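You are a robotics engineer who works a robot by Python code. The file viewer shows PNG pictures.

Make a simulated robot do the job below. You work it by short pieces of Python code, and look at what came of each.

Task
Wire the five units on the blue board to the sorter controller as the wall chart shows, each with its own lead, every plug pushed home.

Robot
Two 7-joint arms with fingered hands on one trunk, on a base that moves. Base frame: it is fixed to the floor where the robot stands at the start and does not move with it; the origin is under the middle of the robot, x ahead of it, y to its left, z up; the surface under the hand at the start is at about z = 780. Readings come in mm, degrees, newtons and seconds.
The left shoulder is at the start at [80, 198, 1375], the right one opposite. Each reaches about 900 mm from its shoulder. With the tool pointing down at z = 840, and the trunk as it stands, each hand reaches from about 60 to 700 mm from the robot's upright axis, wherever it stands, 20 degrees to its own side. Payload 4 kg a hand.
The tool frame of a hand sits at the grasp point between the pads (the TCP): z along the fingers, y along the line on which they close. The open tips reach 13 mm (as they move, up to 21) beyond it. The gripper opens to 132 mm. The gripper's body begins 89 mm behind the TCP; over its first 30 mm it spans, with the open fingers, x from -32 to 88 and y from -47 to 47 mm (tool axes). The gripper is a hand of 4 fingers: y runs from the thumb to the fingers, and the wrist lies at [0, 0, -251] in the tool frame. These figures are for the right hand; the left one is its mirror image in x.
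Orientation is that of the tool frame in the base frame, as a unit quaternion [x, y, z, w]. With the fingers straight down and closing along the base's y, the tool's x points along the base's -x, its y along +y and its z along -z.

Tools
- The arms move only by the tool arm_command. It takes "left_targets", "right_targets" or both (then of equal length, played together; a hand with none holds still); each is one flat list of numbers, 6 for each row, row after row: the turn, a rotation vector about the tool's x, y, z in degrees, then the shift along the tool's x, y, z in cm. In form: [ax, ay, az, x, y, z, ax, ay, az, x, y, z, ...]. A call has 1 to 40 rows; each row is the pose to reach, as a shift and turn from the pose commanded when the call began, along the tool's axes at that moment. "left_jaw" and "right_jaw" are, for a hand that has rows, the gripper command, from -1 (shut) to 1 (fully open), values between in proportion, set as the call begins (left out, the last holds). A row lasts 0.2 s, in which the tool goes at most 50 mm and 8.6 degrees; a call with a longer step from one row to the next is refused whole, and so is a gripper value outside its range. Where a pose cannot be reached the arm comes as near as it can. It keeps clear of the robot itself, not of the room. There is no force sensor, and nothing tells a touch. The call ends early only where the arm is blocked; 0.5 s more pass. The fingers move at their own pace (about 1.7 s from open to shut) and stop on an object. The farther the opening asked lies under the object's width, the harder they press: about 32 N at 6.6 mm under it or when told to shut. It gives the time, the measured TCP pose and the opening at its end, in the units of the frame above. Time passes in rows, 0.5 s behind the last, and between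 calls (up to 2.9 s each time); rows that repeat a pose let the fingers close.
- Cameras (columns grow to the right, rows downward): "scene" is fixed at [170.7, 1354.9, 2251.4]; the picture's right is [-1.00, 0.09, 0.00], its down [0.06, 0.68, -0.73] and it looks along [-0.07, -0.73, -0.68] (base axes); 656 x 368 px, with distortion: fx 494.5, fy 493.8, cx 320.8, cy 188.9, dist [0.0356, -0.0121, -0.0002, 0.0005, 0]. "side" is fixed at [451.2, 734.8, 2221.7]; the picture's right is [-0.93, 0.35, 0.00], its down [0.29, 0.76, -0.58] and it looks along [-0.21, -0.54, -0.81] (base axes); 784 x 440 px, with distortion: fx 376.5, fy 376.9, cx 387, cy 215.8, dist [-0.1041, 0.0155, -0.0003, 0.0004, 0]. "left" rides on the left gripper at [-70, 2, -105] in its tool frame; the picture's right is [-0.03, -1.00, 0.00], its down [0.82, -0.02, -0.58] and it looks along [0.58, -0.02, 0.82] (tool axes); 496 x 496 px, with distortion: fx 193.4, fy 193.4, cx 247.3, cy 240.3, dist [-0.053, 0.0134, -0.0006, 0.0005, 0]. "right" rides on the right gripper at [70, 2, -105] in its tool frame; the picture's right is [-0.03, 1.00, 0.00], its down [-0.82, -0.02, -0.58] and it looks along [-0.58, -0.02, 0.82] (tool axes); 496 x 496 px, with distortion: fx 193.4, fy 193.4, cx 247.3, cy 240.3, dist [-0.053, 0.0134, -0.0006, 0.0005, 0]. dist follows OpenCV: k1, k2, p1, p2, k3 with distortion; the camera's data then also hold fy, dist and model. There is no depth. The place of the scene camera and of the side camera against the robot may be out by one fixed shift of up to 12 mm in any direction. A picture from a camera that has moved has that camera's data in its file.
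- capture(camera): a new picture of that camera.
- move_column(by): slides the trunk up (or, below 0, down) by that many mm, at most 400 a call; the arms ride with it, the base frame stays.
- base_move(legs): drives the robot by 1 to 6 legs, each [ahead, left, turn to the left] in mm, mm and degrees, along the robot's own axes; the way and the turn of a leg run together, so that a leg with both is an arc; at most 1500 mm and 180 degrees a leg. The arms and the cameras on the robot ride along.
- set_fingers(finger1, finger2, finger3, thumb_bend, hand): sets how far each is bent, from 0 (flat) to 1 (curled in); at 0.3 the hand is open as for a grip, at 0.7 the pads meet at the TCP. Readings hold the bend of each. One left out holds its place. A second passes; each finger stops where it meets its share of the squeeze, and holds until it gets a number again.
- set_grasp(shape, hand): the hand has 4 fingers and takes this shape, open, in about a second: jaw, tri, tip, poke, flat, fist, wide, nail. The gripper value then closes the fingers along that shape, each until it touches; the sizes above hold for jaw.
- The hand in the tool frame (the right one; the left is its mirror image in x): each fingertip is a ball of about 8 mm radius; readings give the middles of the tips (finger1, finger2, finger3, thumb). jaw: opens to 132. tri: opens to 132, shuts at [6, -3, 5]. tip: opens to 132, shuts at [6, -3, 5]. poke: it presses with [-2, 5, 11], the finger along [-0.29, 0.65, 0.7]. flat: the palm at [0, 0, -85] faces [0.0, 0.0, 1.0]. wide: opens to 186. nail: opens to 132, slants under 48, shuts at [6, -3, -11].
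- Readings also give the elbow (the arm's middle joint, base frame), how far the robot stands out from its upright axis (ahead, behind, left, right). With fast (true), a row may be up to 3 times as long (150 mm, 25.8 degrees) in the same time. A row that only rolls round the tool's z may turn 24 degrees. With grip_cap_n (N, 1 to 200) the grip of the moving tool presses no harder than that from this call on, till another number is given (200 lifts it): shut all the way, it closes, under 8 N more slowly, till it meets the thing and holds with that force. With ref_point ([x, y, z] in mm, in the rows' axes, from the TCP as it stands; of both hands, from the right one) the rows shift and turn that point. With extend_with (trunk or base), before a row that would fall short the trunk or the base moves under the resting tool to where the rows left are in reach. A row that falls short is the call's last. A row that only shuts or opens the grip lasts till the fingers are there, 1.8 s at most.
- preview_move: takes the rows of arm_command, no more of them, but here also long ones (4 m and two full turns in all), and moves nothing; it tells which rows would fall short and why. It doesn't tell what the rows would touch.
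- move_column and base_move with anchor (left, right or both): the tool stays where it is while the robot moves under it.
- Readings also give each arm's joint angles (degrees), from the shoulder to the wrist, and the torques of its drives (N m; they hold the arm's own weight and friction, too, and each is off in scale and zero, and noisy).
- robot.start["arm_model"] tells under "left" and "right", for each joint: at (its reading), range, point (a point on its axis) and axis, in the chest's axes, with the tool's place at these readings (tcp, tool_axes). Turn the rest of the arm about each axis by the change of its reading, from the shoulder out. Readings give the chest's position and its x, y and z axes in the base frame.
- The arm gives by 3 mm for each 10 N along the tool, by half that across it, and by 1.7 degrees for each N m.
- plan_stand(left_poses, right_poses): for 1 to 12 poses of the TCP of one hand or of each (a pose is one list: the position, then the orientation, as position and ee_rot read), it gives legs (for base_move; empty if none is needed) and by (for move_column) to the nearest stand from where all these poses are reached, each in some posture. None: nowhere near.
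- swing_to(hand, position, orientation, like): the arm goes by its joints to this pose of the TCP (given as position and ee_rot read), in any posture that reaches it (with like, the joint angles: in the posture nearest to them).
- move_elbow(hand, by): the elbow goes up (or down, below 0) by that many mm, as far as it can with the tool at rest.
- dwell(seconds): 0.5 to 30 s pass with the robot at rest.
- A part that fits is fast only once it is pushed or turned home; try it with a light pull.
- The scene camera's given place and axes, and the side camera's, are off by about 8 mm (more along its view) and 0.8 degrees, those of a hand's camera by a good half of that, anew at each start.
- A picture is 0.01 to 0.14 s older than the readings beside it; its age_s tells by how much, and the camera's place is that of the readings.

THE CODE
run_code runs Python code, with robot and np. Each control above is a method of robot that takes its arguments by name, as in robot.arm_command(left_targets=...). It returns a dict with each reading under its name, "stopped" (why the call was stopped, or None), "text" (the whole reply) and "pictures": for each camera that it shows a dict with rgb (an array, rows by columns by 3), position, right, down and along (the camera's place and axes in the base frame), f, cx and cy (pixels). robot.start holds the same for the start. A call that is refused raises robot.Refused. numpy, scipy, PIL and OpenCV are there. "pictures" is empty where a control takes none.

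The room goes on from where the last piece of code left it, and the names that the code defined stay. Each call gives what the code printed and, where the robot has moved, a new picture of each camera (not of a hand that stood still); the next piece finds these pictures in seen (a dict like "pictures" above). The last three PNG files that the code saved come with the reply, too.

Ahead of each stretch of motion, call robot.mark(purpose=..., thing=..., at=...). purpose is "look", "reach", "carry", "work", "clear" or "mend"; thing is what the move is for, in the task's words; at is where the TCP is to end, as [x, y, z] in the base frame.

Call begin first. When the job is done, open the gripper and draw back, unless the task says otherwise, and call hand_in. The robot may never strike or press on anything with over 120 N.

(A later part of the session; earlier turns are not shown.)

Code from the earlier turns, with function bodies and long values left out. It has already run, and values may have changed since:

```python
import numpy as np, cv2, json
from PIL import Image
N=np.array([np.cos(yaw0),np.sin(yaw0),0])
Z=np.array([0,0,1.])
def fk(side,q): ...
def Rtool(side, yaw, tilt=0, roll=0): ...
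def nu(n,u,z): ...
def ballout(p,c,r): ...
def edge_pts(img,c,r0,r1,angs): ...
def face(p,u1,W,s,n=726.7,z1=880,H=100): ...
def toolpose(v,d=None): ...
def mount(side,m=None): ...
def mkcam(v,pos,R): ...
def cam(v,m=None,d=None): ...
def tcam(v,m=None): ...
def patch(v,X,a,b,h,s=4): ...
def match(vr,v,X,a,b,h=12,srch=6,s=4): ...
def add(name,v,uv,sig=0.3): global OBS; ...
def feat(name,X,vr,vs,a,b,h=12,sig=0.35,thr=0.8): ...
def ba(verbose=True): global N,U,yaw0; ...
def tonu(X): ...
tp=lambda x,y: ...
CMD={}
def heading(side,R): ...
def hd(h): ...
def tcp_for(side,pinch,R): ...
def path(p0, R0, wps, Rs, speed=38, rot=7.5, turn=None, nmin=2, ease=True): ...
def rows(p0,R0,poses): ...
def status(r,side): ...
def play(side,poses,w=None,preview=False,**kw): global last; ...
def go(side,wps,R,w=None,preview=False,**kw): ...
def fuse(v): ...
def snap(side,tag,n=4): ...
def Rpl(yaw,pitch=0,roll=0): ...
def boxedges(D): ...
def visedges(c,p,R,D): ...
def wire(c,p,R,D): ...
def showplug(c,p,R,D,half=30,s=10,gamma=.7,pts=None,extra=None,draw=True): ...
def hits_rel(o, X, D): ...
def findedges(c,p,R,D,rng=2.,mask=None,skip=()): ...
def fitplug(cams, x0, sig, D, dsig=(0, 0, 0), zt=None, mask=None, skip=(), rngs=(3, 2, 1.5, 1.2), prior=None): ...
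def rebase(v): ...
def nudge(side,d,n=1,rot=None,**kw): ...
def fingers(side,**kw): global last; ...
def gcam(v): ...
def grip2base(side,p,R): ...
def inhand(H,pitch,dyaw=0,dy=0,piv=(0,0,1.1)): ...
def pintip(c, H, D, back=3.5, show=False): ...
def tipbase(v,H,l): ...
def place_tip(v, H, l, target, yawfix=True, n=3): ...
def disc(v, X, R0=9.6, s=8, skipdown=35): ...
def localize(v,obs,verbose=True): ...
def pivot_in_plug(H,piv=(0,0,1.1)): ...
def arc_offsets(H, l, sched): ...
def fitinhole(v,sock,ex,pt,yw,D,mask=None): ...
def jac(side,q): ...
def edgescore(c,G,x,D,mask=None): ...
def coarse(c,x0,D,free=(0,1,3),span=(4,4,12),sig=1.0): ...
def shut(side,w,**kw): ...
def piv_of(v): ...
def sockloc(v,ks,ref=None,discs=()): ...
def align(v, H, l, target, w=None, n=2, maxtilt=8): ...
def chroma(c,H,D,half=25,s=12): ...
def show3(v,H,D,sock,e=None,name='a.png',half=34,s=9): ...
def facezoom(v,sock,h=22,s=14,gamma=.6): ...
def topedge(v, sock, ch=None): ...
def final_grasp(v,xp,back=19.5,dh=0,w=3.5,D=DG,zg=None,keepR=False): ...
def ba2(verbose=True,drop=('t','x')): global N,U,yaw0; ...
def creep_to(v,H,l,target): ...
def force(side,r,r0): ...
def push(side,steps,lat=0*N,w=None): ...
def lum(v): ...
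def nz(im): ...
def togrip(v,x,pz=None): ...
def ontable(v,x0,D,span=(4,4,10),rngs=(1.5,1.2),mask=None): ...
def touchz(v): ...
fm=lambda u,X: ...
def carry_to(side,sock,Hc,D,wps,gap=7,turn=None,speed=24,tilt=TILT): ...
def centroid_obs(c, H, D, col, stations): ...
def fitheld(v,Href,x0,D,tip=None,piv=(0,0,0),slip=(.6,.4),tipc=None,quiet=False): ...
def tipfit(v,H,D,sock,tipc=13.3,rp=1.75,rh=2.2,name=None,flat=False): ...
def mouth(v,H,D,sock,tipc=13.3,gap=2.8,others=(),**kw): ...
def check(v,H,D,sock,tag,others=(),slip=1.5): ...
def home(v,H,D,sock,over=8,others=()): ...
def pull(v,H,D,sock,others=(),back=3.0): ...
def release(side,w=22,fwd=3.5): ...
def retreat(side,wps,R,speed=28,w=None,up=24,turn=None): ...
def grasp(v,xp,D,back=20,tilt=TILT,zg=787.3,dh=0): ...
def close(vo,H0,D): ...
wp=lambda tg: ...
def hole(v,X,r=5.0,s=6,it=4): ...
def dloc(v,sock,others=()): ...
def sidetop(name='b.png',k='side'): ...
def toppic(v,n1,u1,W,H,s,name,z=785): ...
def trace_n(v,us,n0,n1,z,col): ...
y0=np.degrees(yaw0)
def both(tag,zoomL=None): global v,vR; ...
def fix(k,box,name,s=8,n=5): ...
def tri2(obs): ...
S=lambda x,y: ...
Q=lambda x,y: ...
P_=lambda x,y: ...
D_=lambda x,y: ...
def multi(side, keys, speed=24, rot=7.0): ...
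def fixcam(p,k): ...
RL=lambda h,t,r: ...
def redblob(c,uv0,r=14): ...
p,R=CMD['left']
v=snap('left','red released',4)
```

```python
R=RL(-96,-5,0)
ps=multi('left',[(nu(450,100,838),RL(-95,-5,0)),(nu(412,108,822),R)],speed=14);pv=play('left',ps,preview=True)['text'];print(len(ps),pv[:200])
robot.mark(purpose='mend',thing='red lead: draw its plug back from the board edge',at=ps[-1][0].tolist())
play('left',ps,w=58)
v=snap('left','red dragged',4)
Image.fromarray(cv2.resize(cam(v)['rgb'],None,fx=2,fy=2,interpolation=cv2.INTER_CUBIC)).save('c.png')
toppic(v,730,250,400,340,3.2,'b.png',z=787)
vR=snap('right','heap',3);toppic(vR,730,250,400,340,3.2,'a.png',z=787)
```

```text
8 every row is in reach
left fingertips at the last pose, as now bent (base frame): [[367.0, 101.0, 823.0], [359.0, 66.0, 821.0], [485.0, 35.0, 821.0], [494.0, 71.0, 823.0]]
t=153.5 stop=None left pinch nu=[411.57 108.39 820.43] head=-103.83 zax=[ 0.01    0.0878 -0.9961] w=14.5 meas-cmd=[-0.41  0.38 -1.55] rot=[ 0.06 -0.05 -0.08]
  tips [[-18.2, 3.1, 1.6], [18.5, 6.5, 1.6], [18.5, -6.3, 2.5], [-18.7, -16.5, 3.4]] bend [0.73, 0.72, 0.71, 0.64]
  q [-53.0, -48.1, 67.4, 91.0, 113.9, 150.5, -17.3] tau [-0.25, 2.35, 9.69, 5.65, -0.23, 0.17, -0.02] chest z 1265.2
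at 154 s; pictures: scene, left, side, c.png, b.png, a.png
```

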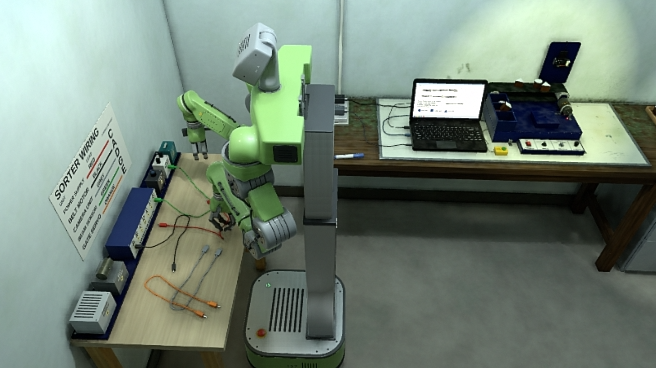

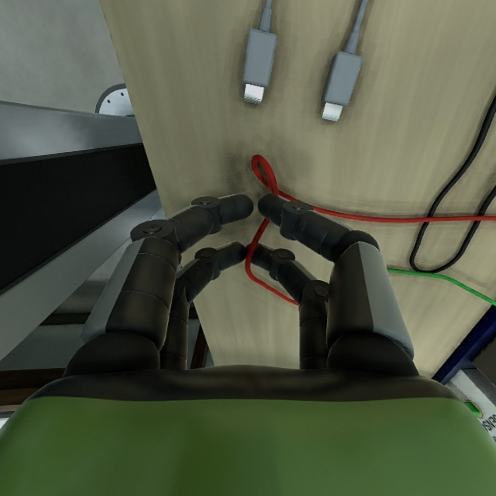

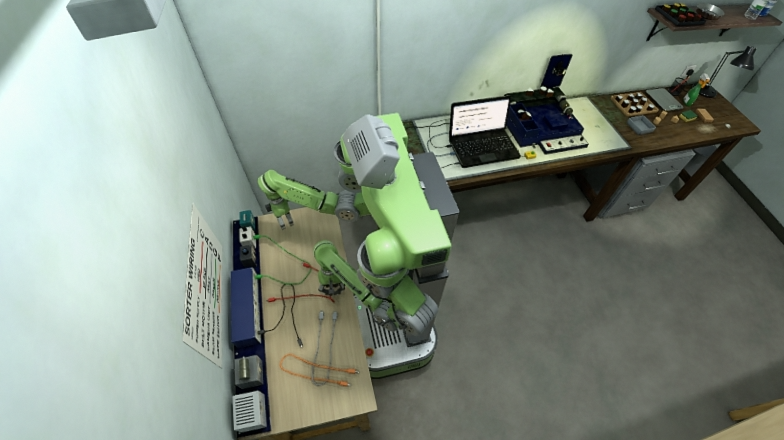

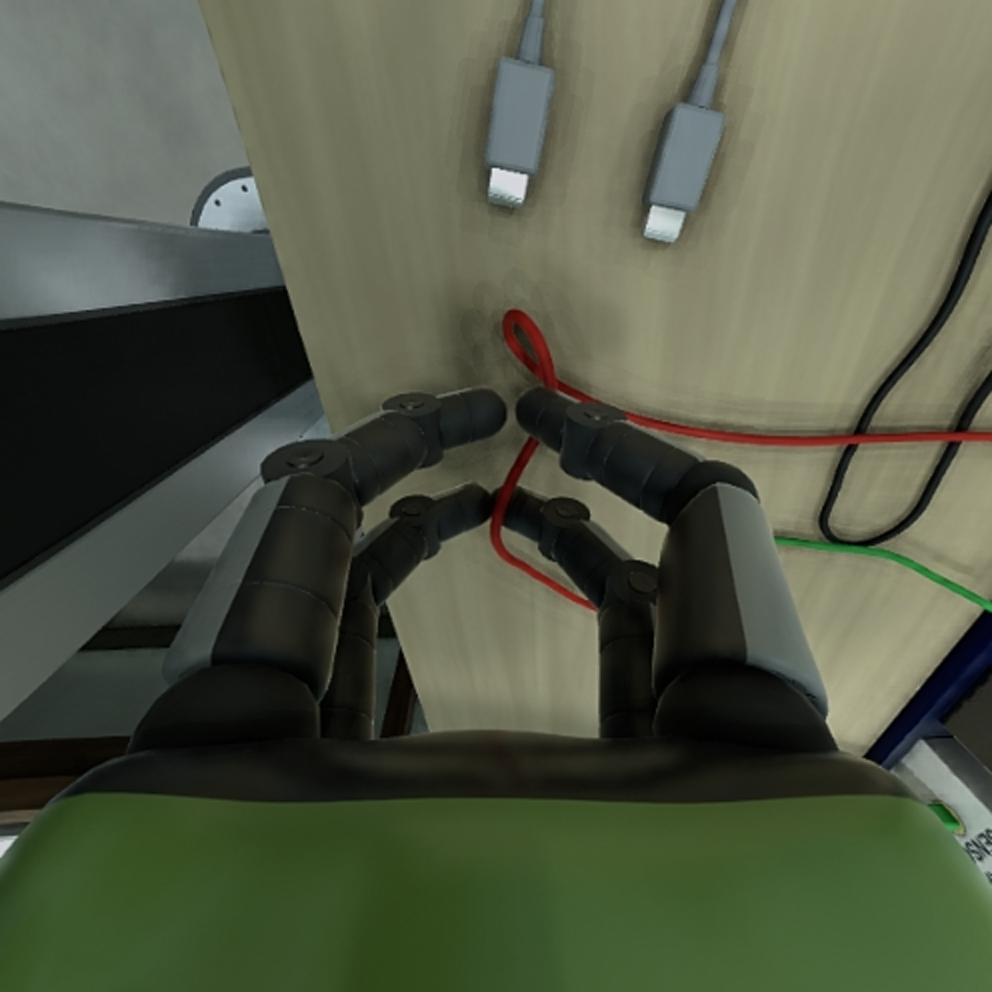

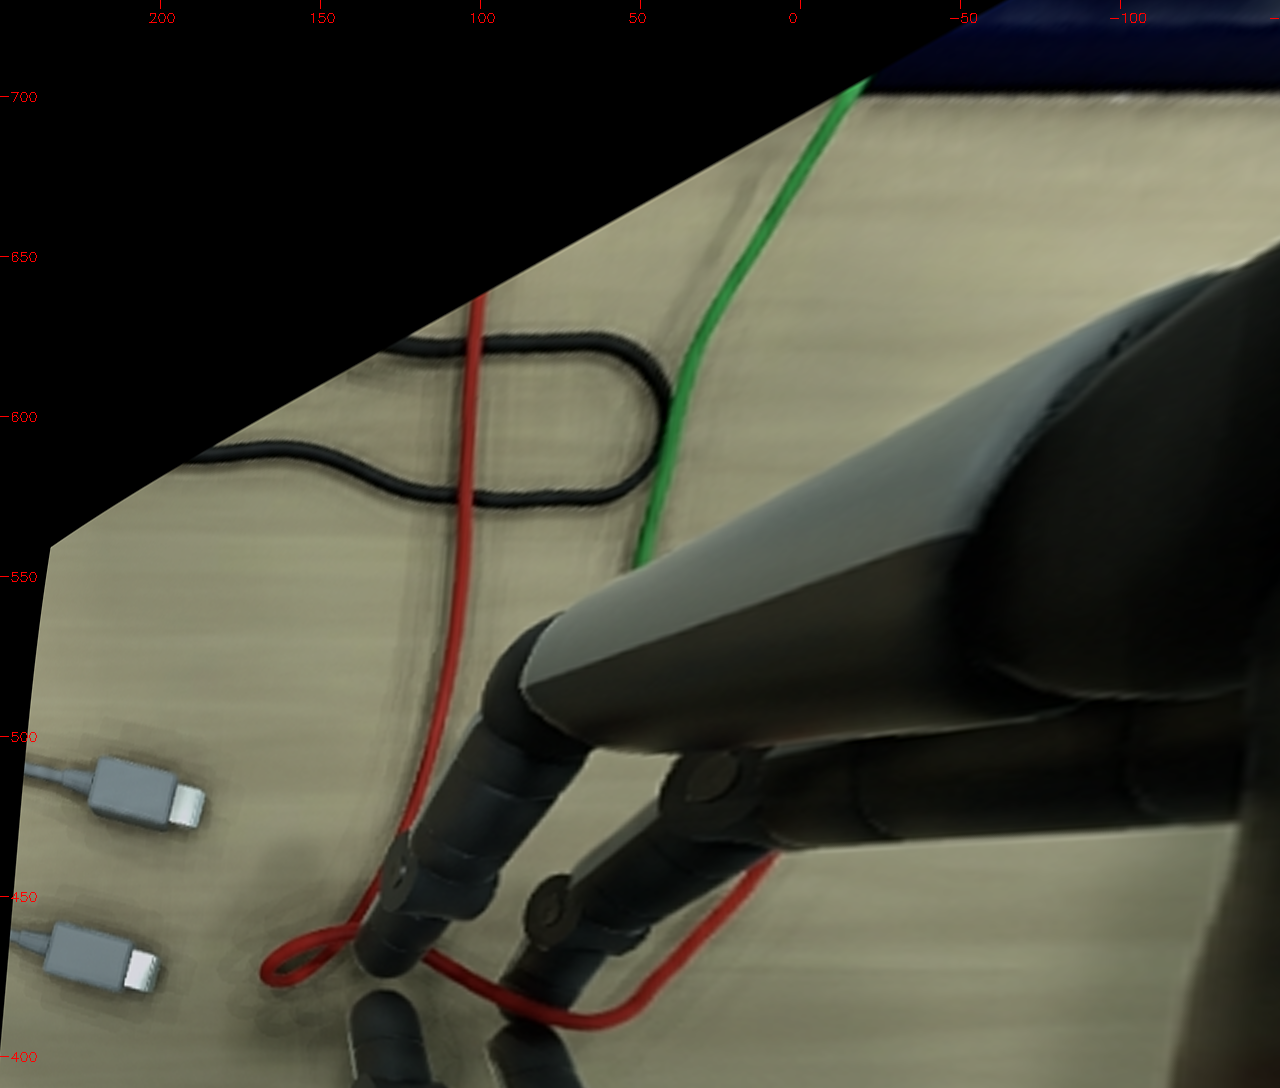

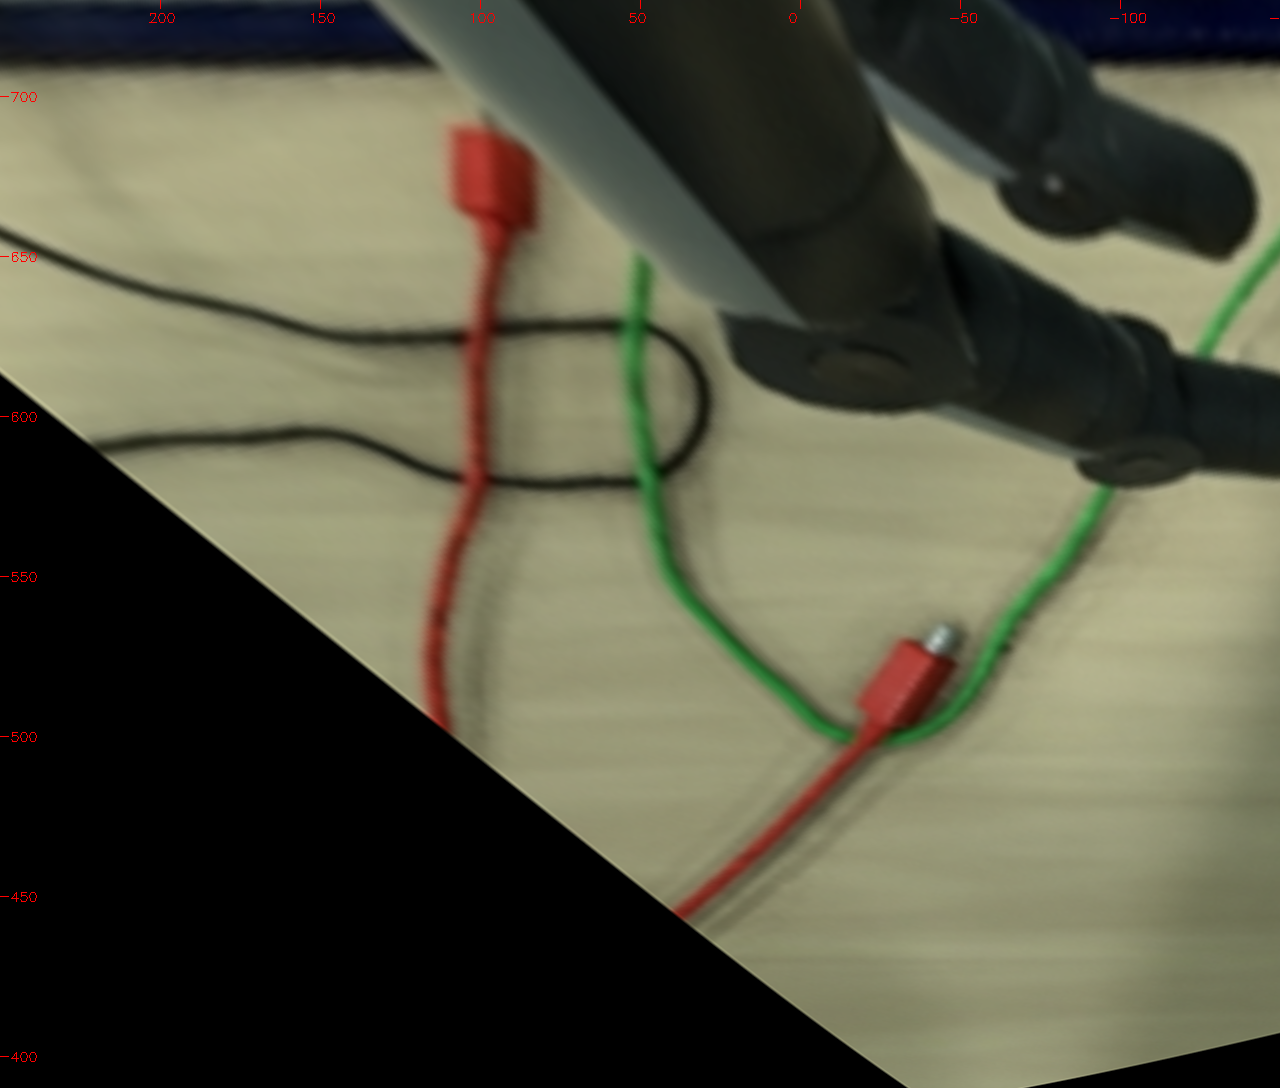

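```python
ps=multi('left',[(nu(408,128,868),RL(-95,-3,4)),(nu(399,148,858),RL(-92,-3,4)),(nu(398,148,812),RL(-88,-5,0))],speed=15);pv=play('left',ps,preview=True)['text'];print(len(ps),pv[:200])
if pv.startswith('every'):
    robot.mark(purpose='mend',thing='red lead: draw its plug off the green cord',at=ps[-1][0].tolist())
    play('left',ps)
    v=snap('left','red dragged',3)
    Image.fromarray(cv2.resize(cam(v)['rgb'],None,fx=2,fy=2,interpolation=cv2.INTER_CUBIC)).save('c.png')
    vR=snap('right','heap',3);toppic(vR,730,250,400,340,3.2,'a.png',z=787)
```

```text
10 every row is in reach
left fingertips at the last pose, as now bent (base frame): [[414.0, 128.0, 816.0], [407.0, 93.0, 812.0], [420.0, 91.0, 812.0], [432.0, 127.0, 815.0]]
t=156.2 stop=None left pinch nu=[397.04 147.97 811.04] head=-95.75 zax=[ 0.001   0.088  -0.9961] w=4.4 meas-cmd=[-0.98 -0.03 -0.95] rot=[ 0.05 -0.23 -0.02]
  tips [[-18.4, 4.3, 5.0], [17.9, 7.1, 5.7], [17.5, -7.2, 5.1], [-19.1, -14.1, 5.2]] bend [0.71, 0.7, 0.7, 0.66]
  q [-49.7, -54.2, 62.3, 100.4, 117.0, 147.1, -9.5] tau [-1.06, 1.16, 7.91, 5.91, -0.21, 0.13, 0.07] chest z 1265.2
at 156 s; pictures: scene, left, side, c.png, a.png
```

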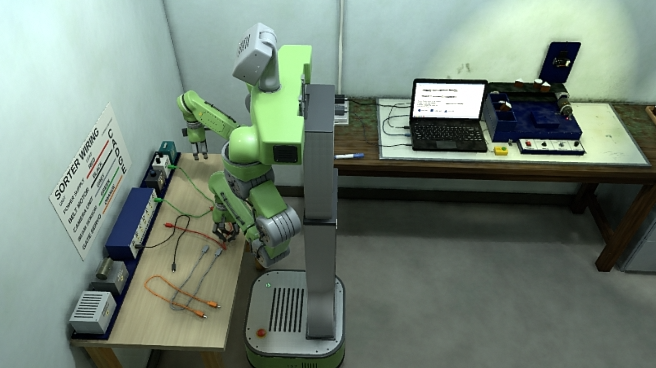

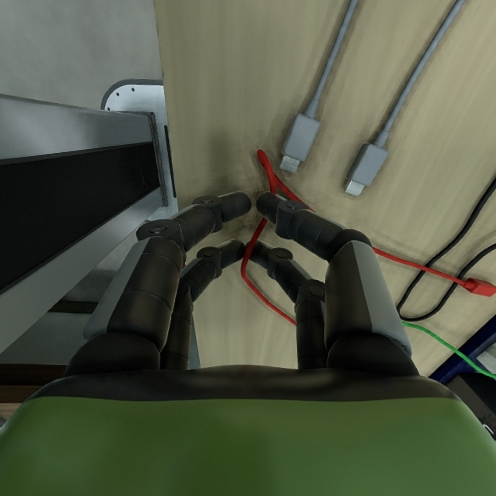

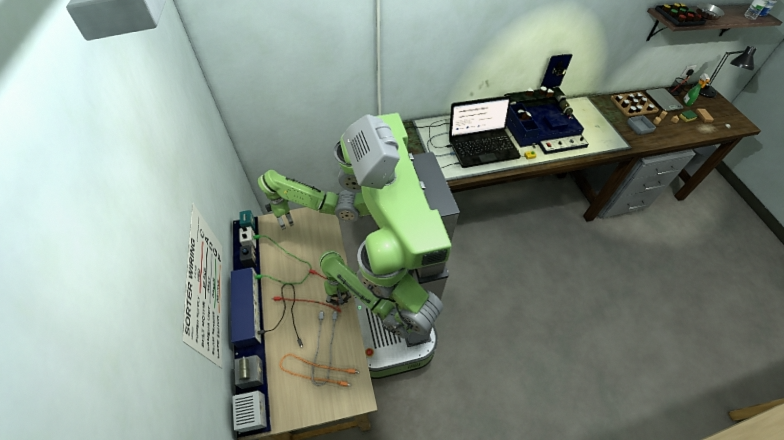

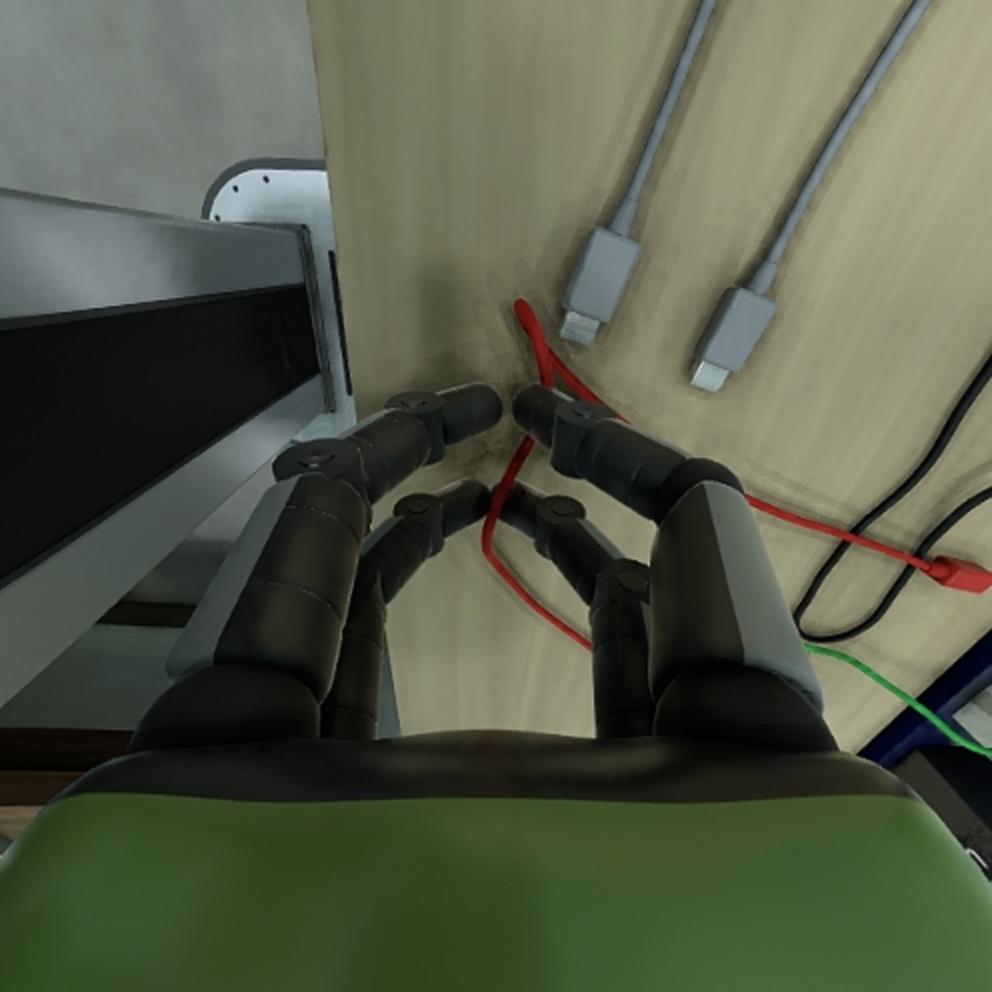

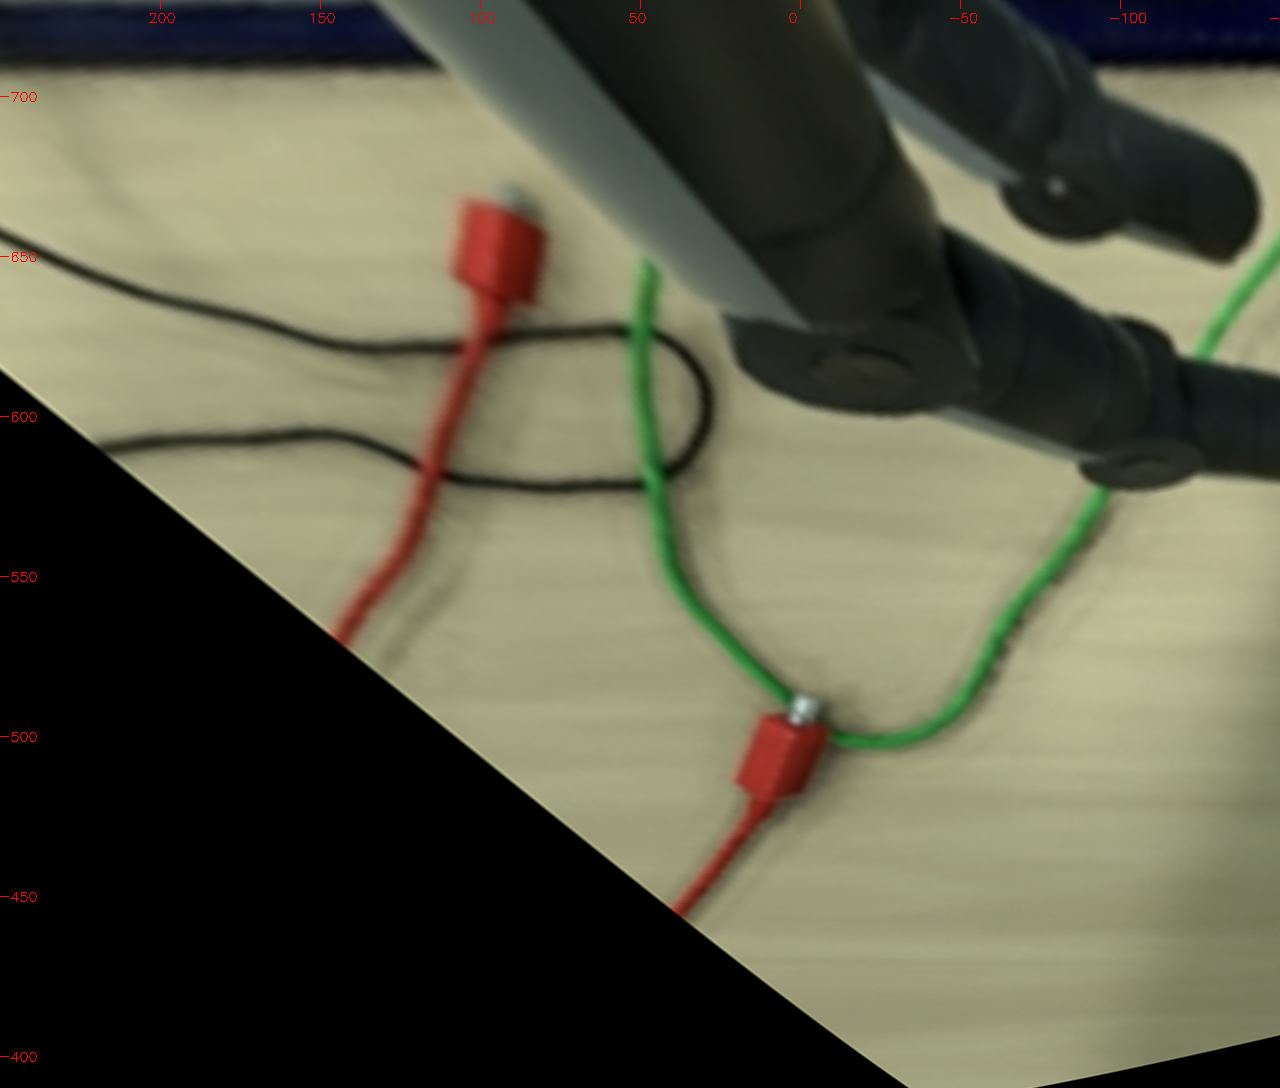

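```python
Image.fromarray(cv2.resize(cam(snap('left','thumb',8))['rgb'][140:300,200:340],None,fx=7,fy=7,interpolation=cv2.INTER_CUBIC)).save('a.png')
robot.mark(purpose='clear',thing='red lead cord',at=CMD['left'][0].tolist())
fingers('left',finger1=.55,finger2=.55,finger3=.3,thumb_bend=.66)
v=snap('left','red released',4)
Image.fromarray(cv2.resize(cam(v)['rgb'],None,fx=2,fy=2,interpolation=cv2.INTER_CUBIC)).save('c.png')
Image.fromarray(cv2.resize(cam(v)['rgb'][140:300,200:340],None,fx=7,fy=7,interpolation=cv2.INTER_CUBIC)).save('b.png')
```

```text
t=157.4 stop=None left pinch nu=[397.06 147.87 811.14] head=-95.75 zax=[ 0.001   0.088  -0.9961] w=31.7 meas-cmd=[-0.96 -0.13 -0.85] rot=[ 0.05 -0.23 -0.02]
  tips [[-18.0, 32.0, 6.1], [18.4, 32.9, 5.0], [18.5, -63.3, 6.8], [-18.7, -14.6, 5.0]] bend [0.55, 0.55, 0.37, 0.65]
  q [-49.7, -54.2, 62.3, 100.5, 117.1, 147.0, -9.5] tau [-0.58, 0.7, 8.16, 5.87, -0.16, 0.07, 0.01] chest z 1265.2
at 157 s; pictures: scene, left, side, a.png, c.png, b.png
```

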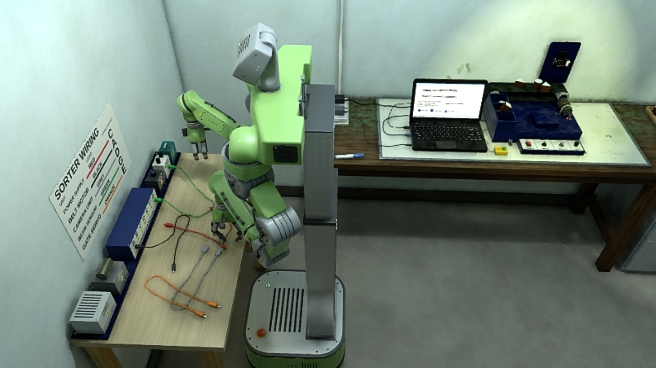

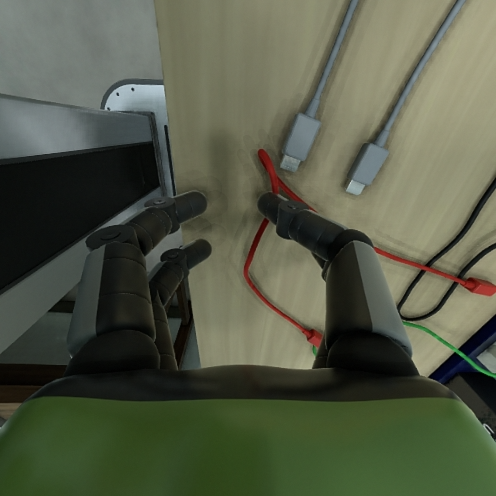

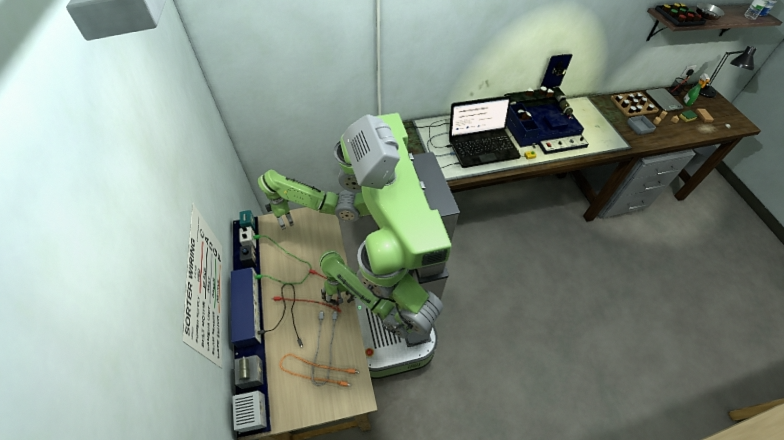

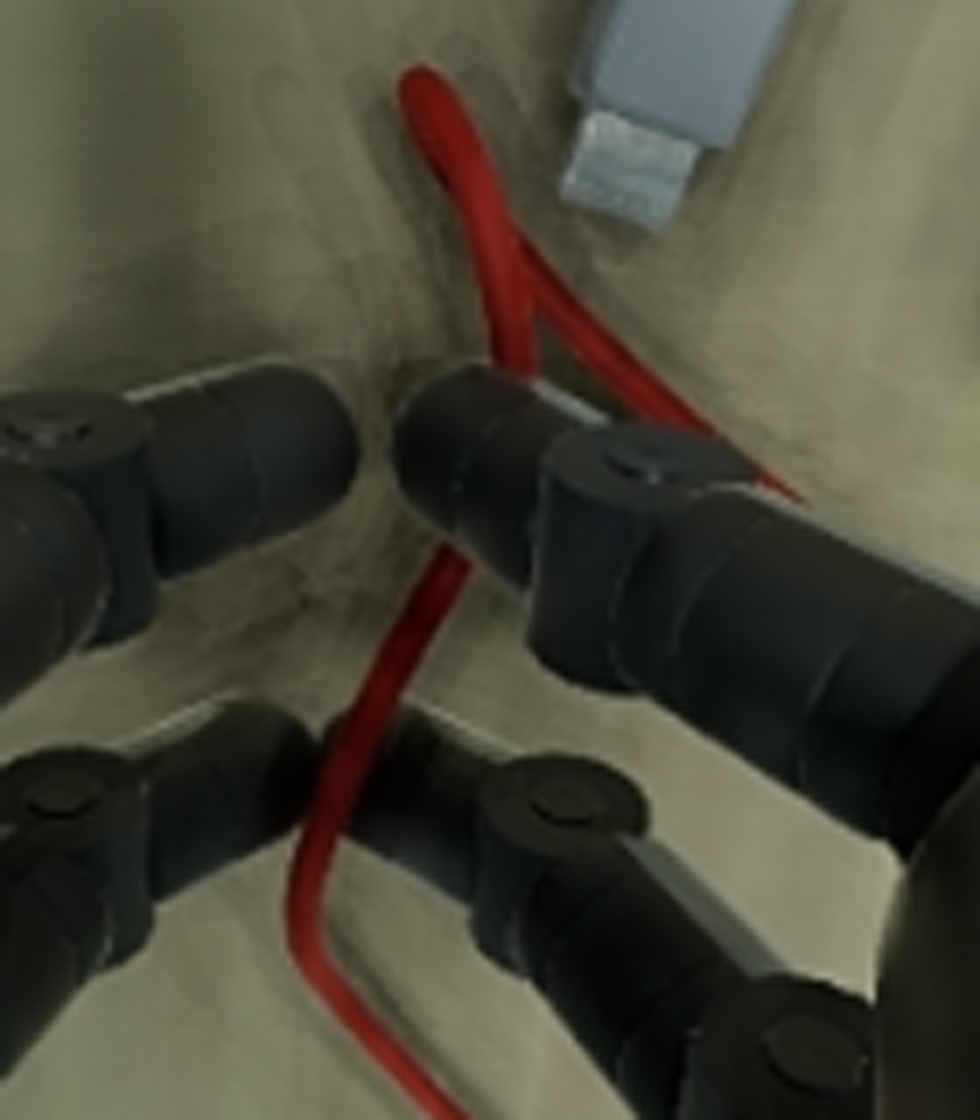

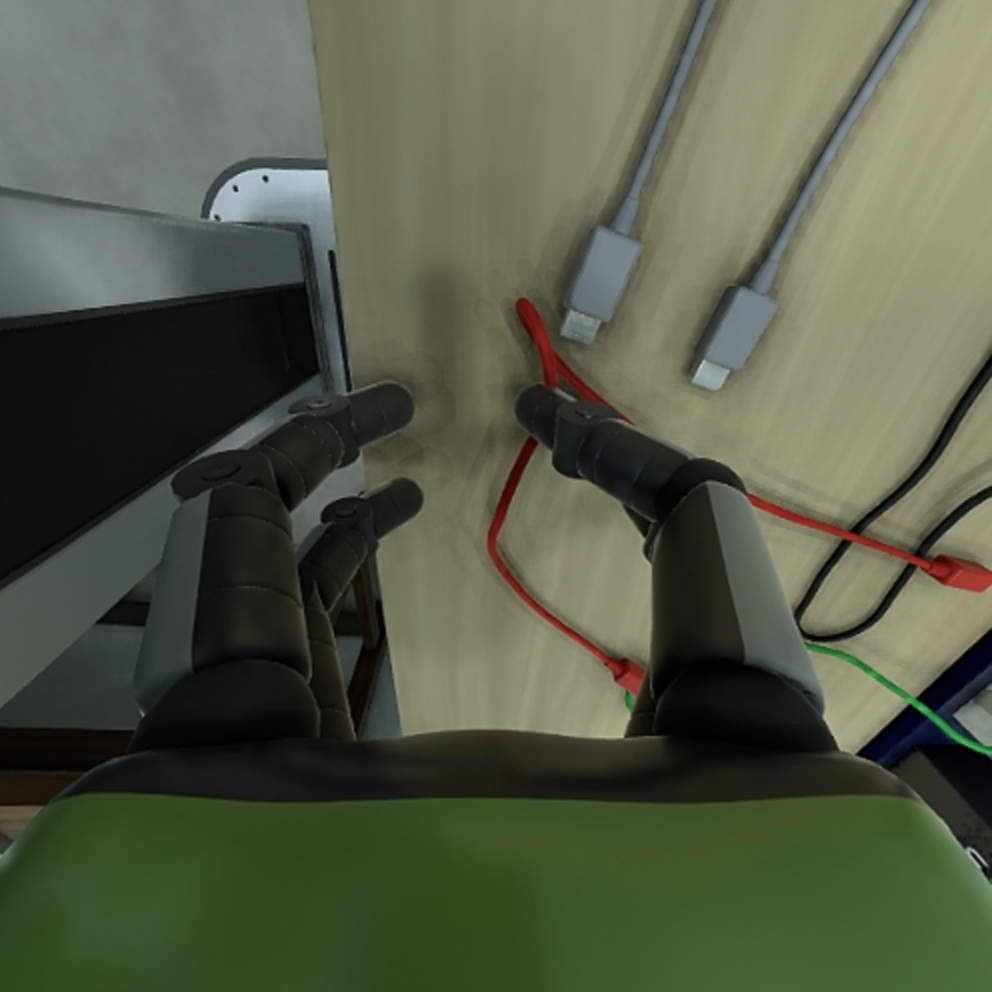

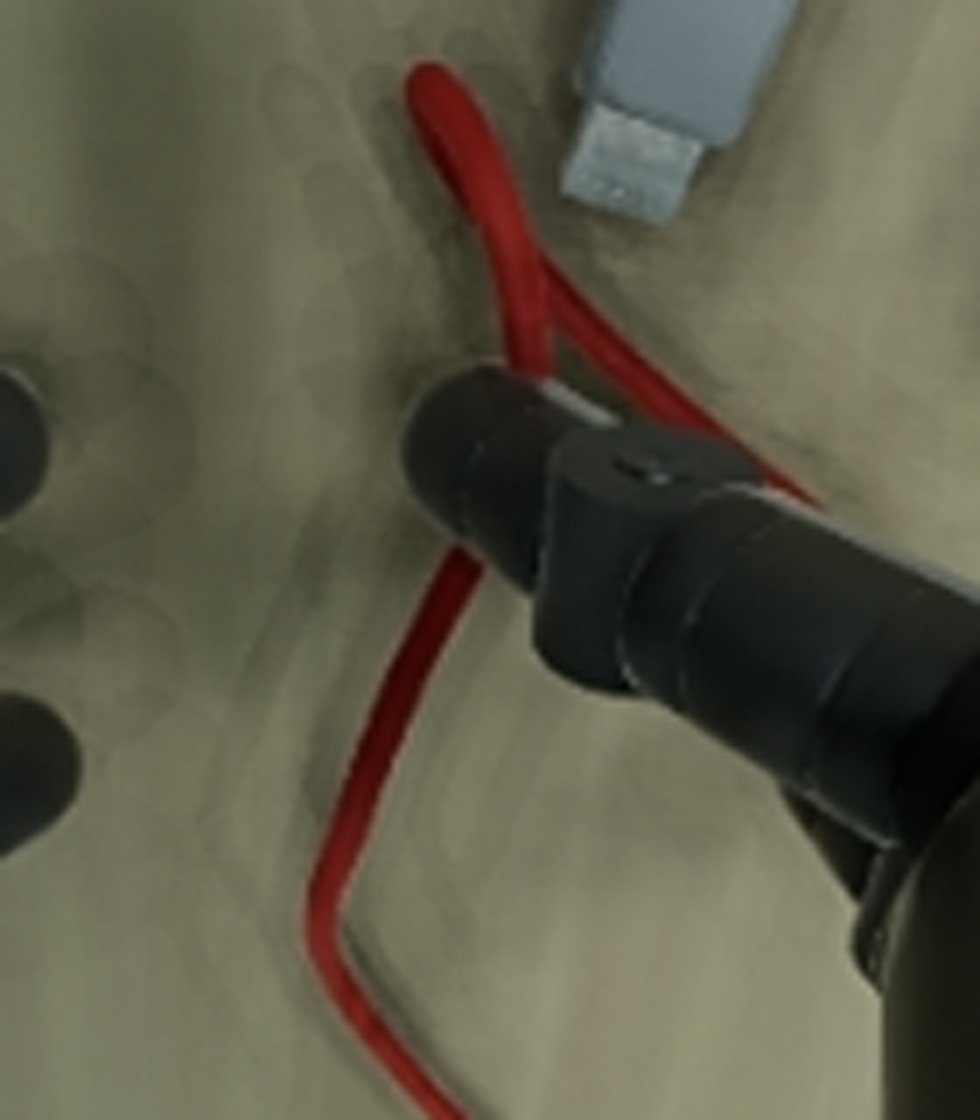

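```python
CUR='red';THING='red lead plug'
RR=lambda h,t,r=0:Rtool('right',y0+h,t,r)
R=RR(-10,-5);wps=[nu(615,-20,885),nu(636,92,856),nu(640,96,832)]
pv=go('right',wps,R,speed=32,preview=True)['text'];print(pv[:200])
if pv.startswith('every'):
    robot.mark(purpose='reach',thing='red lead plug, for socket C',at=tcp_for('right',nu(645,95,787),R).tolist())
    go('right',wps,R,speed=32)
    vR=snap('right','over r2',6)
    Image.fromarray(cv2.resize(cam(vR)['rgb'],None,fx=2,fy=2,interpolation=cv2.INTER_CUBIC)).save('c.png')
    Image.fromarray(cv2.resize(cam(vR)['rgb'][130:290,180:320],None,fx=7,fy=7,interpolation=cv2.INTER_CUBIC)).save('b.png')
```

```text
right hand would fall short: row 4, 5 (row 4: the arm would meet the robot's body; short by 20.0 mm and 2.0 degrees; another posture of the arm reaches the last pose; with extend_with the robot looks 
at 157 s; pictures: scene, side
```

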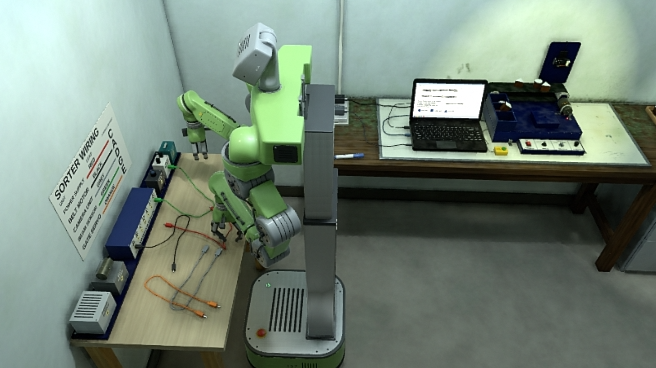

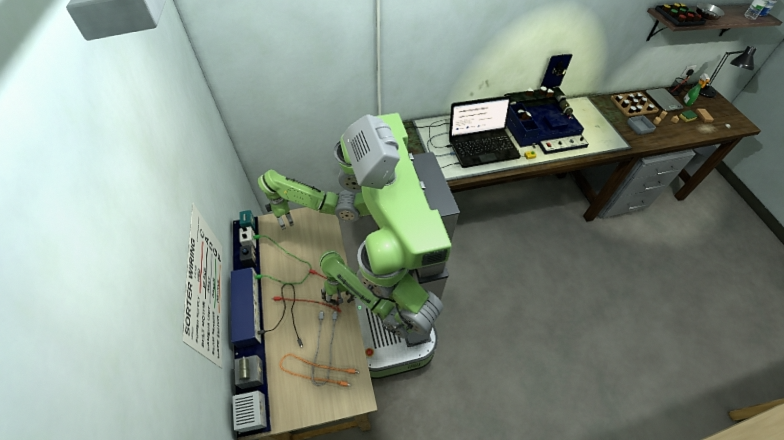

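```python
print(pv)
for wps in ([nu(660,-150,870),nu(660,0,875),nu(645,90,860),nu(640,96,832)],[nu(640,-150,850),nu(630,-60,850),nu(630,60,850),nu(640,96,832)],[nu(680,-170,900),nu(680,0,890),nu(650,90,865),nu(640,96,832)]):
    print(go('right',wps,R,speed=32,preview=True)['text'][:420]);print()
```

```text
right hand would fall short: row 4, 5 (row 4: the arm would meet the robot's body; short by 20.0 mm and 2.0 degrees; another posture of the arm reaches the last pose; with extend_with the robot looks for a place from which the rows are in reach)
right fingertips at the last pose, as now bent (base frame): [[621.0, 39.0, 837.0], [655.0, 28.0, 834.0], [642.0, -11.0, 833.0], [608.0, 1.0, 837.0]]
every row is in reach
right fingertips at the last pose, as now bent (base frame): [[621.0, 39.0, 837.0], [655.0, 28.0, 834.0], [642.0, -11.0, 833.0], [608.0, 1.0, 837.0]]

every row is in reach
right fingertips at the last pose, as now bent (base frame): [[621.0, 39.0, 837.0], [655.0, 28.0, 834.0], [642.0, -11.0, 833.0], [608.0, 1.0, 837.0]]

every row is in reach
right fingertips at the last pose, as now bent (base frame): [[621.0, 39.0, 837.0], [655.0, 28.0, 834.0], [642.0, -11.0, 833.0], [608.0, 1.0, 837.0]]
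at 157 s; pictures: scene, side
```

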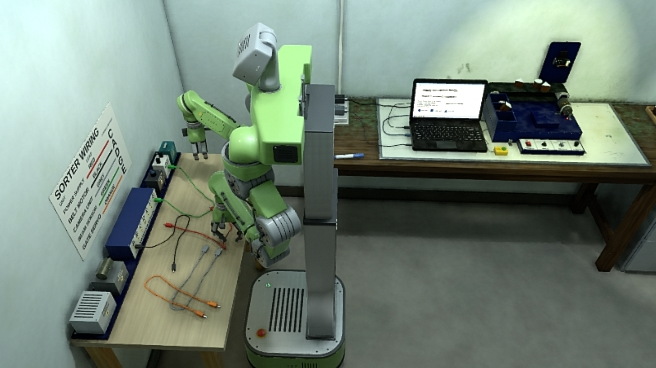

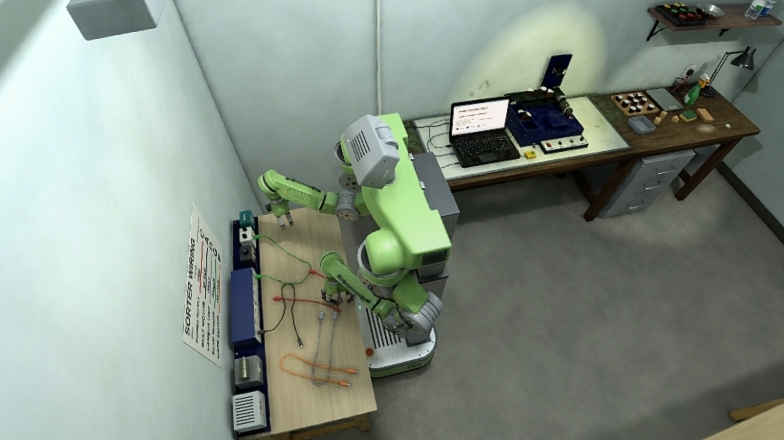

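```python
wps=[nu(642,-140,862),nu(638,-50,856),nu(636,70,856),nu(640,96,832)]
pv=go('right',wps,R,speed=32,preview=True)['text'];print(pv[:200])
if pv.startswith('every'):
    robot.mark(purpose='reach',thing='red lead plug, for socket C',at=tcp_for('right',nu(645,95,787),R).tolist())
    go('right',wps,R,speed=32)
    vR=snap('right','over r2',6)
    Image.fromarray(cv2.resize(cam(vR)['rgb'],None,fx=2,fy=2,interpolation=cv2.INTER_CUBIC)).save('c.png')
    Image.fromarray(cv2.resize(cam(vR)['rgb'][130:290,180:320],None,fx=7,fy=7,interpolation=cv2.INTER_CUBIC)).save('b.png')
```

```text
every row is in reach
right fingertips at the last pose, as now bent (base frame): [[621.0, 39.0, 837.0], [655.0, 28.0, 834.0], [642.0, -11.0, 833.0], [608.0, 1.0, 837.0]]
t=160.6 stop=None right pinch nu=[641.29  96.47 832.52] head=-17.85 zax=[-0.0876  0.0138 -0.9961] w=24.1 meas-cmd=[1.31 0.51 0.55] rot=[-0.09  0.11 -0.1 ]
  tips [[17.5, 19.9, 5.2], [-17.7, 19.7, 4.7], [-18.0, -20.6, 5.4], [18.1, -19.6, 5.3]] bend [0.63, 0.62, 0.62, 0.62]
  q [-23.9, -5.6, 53.9, 63.2, 116.5, 155.5, 59.2] tau [-0.77, 10.83, 11.55, 6.96, 0.0, -0.13, 0.13] chest z 1264.8
at 161 s; pictures: scene, right, side, c.png, b.png
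```

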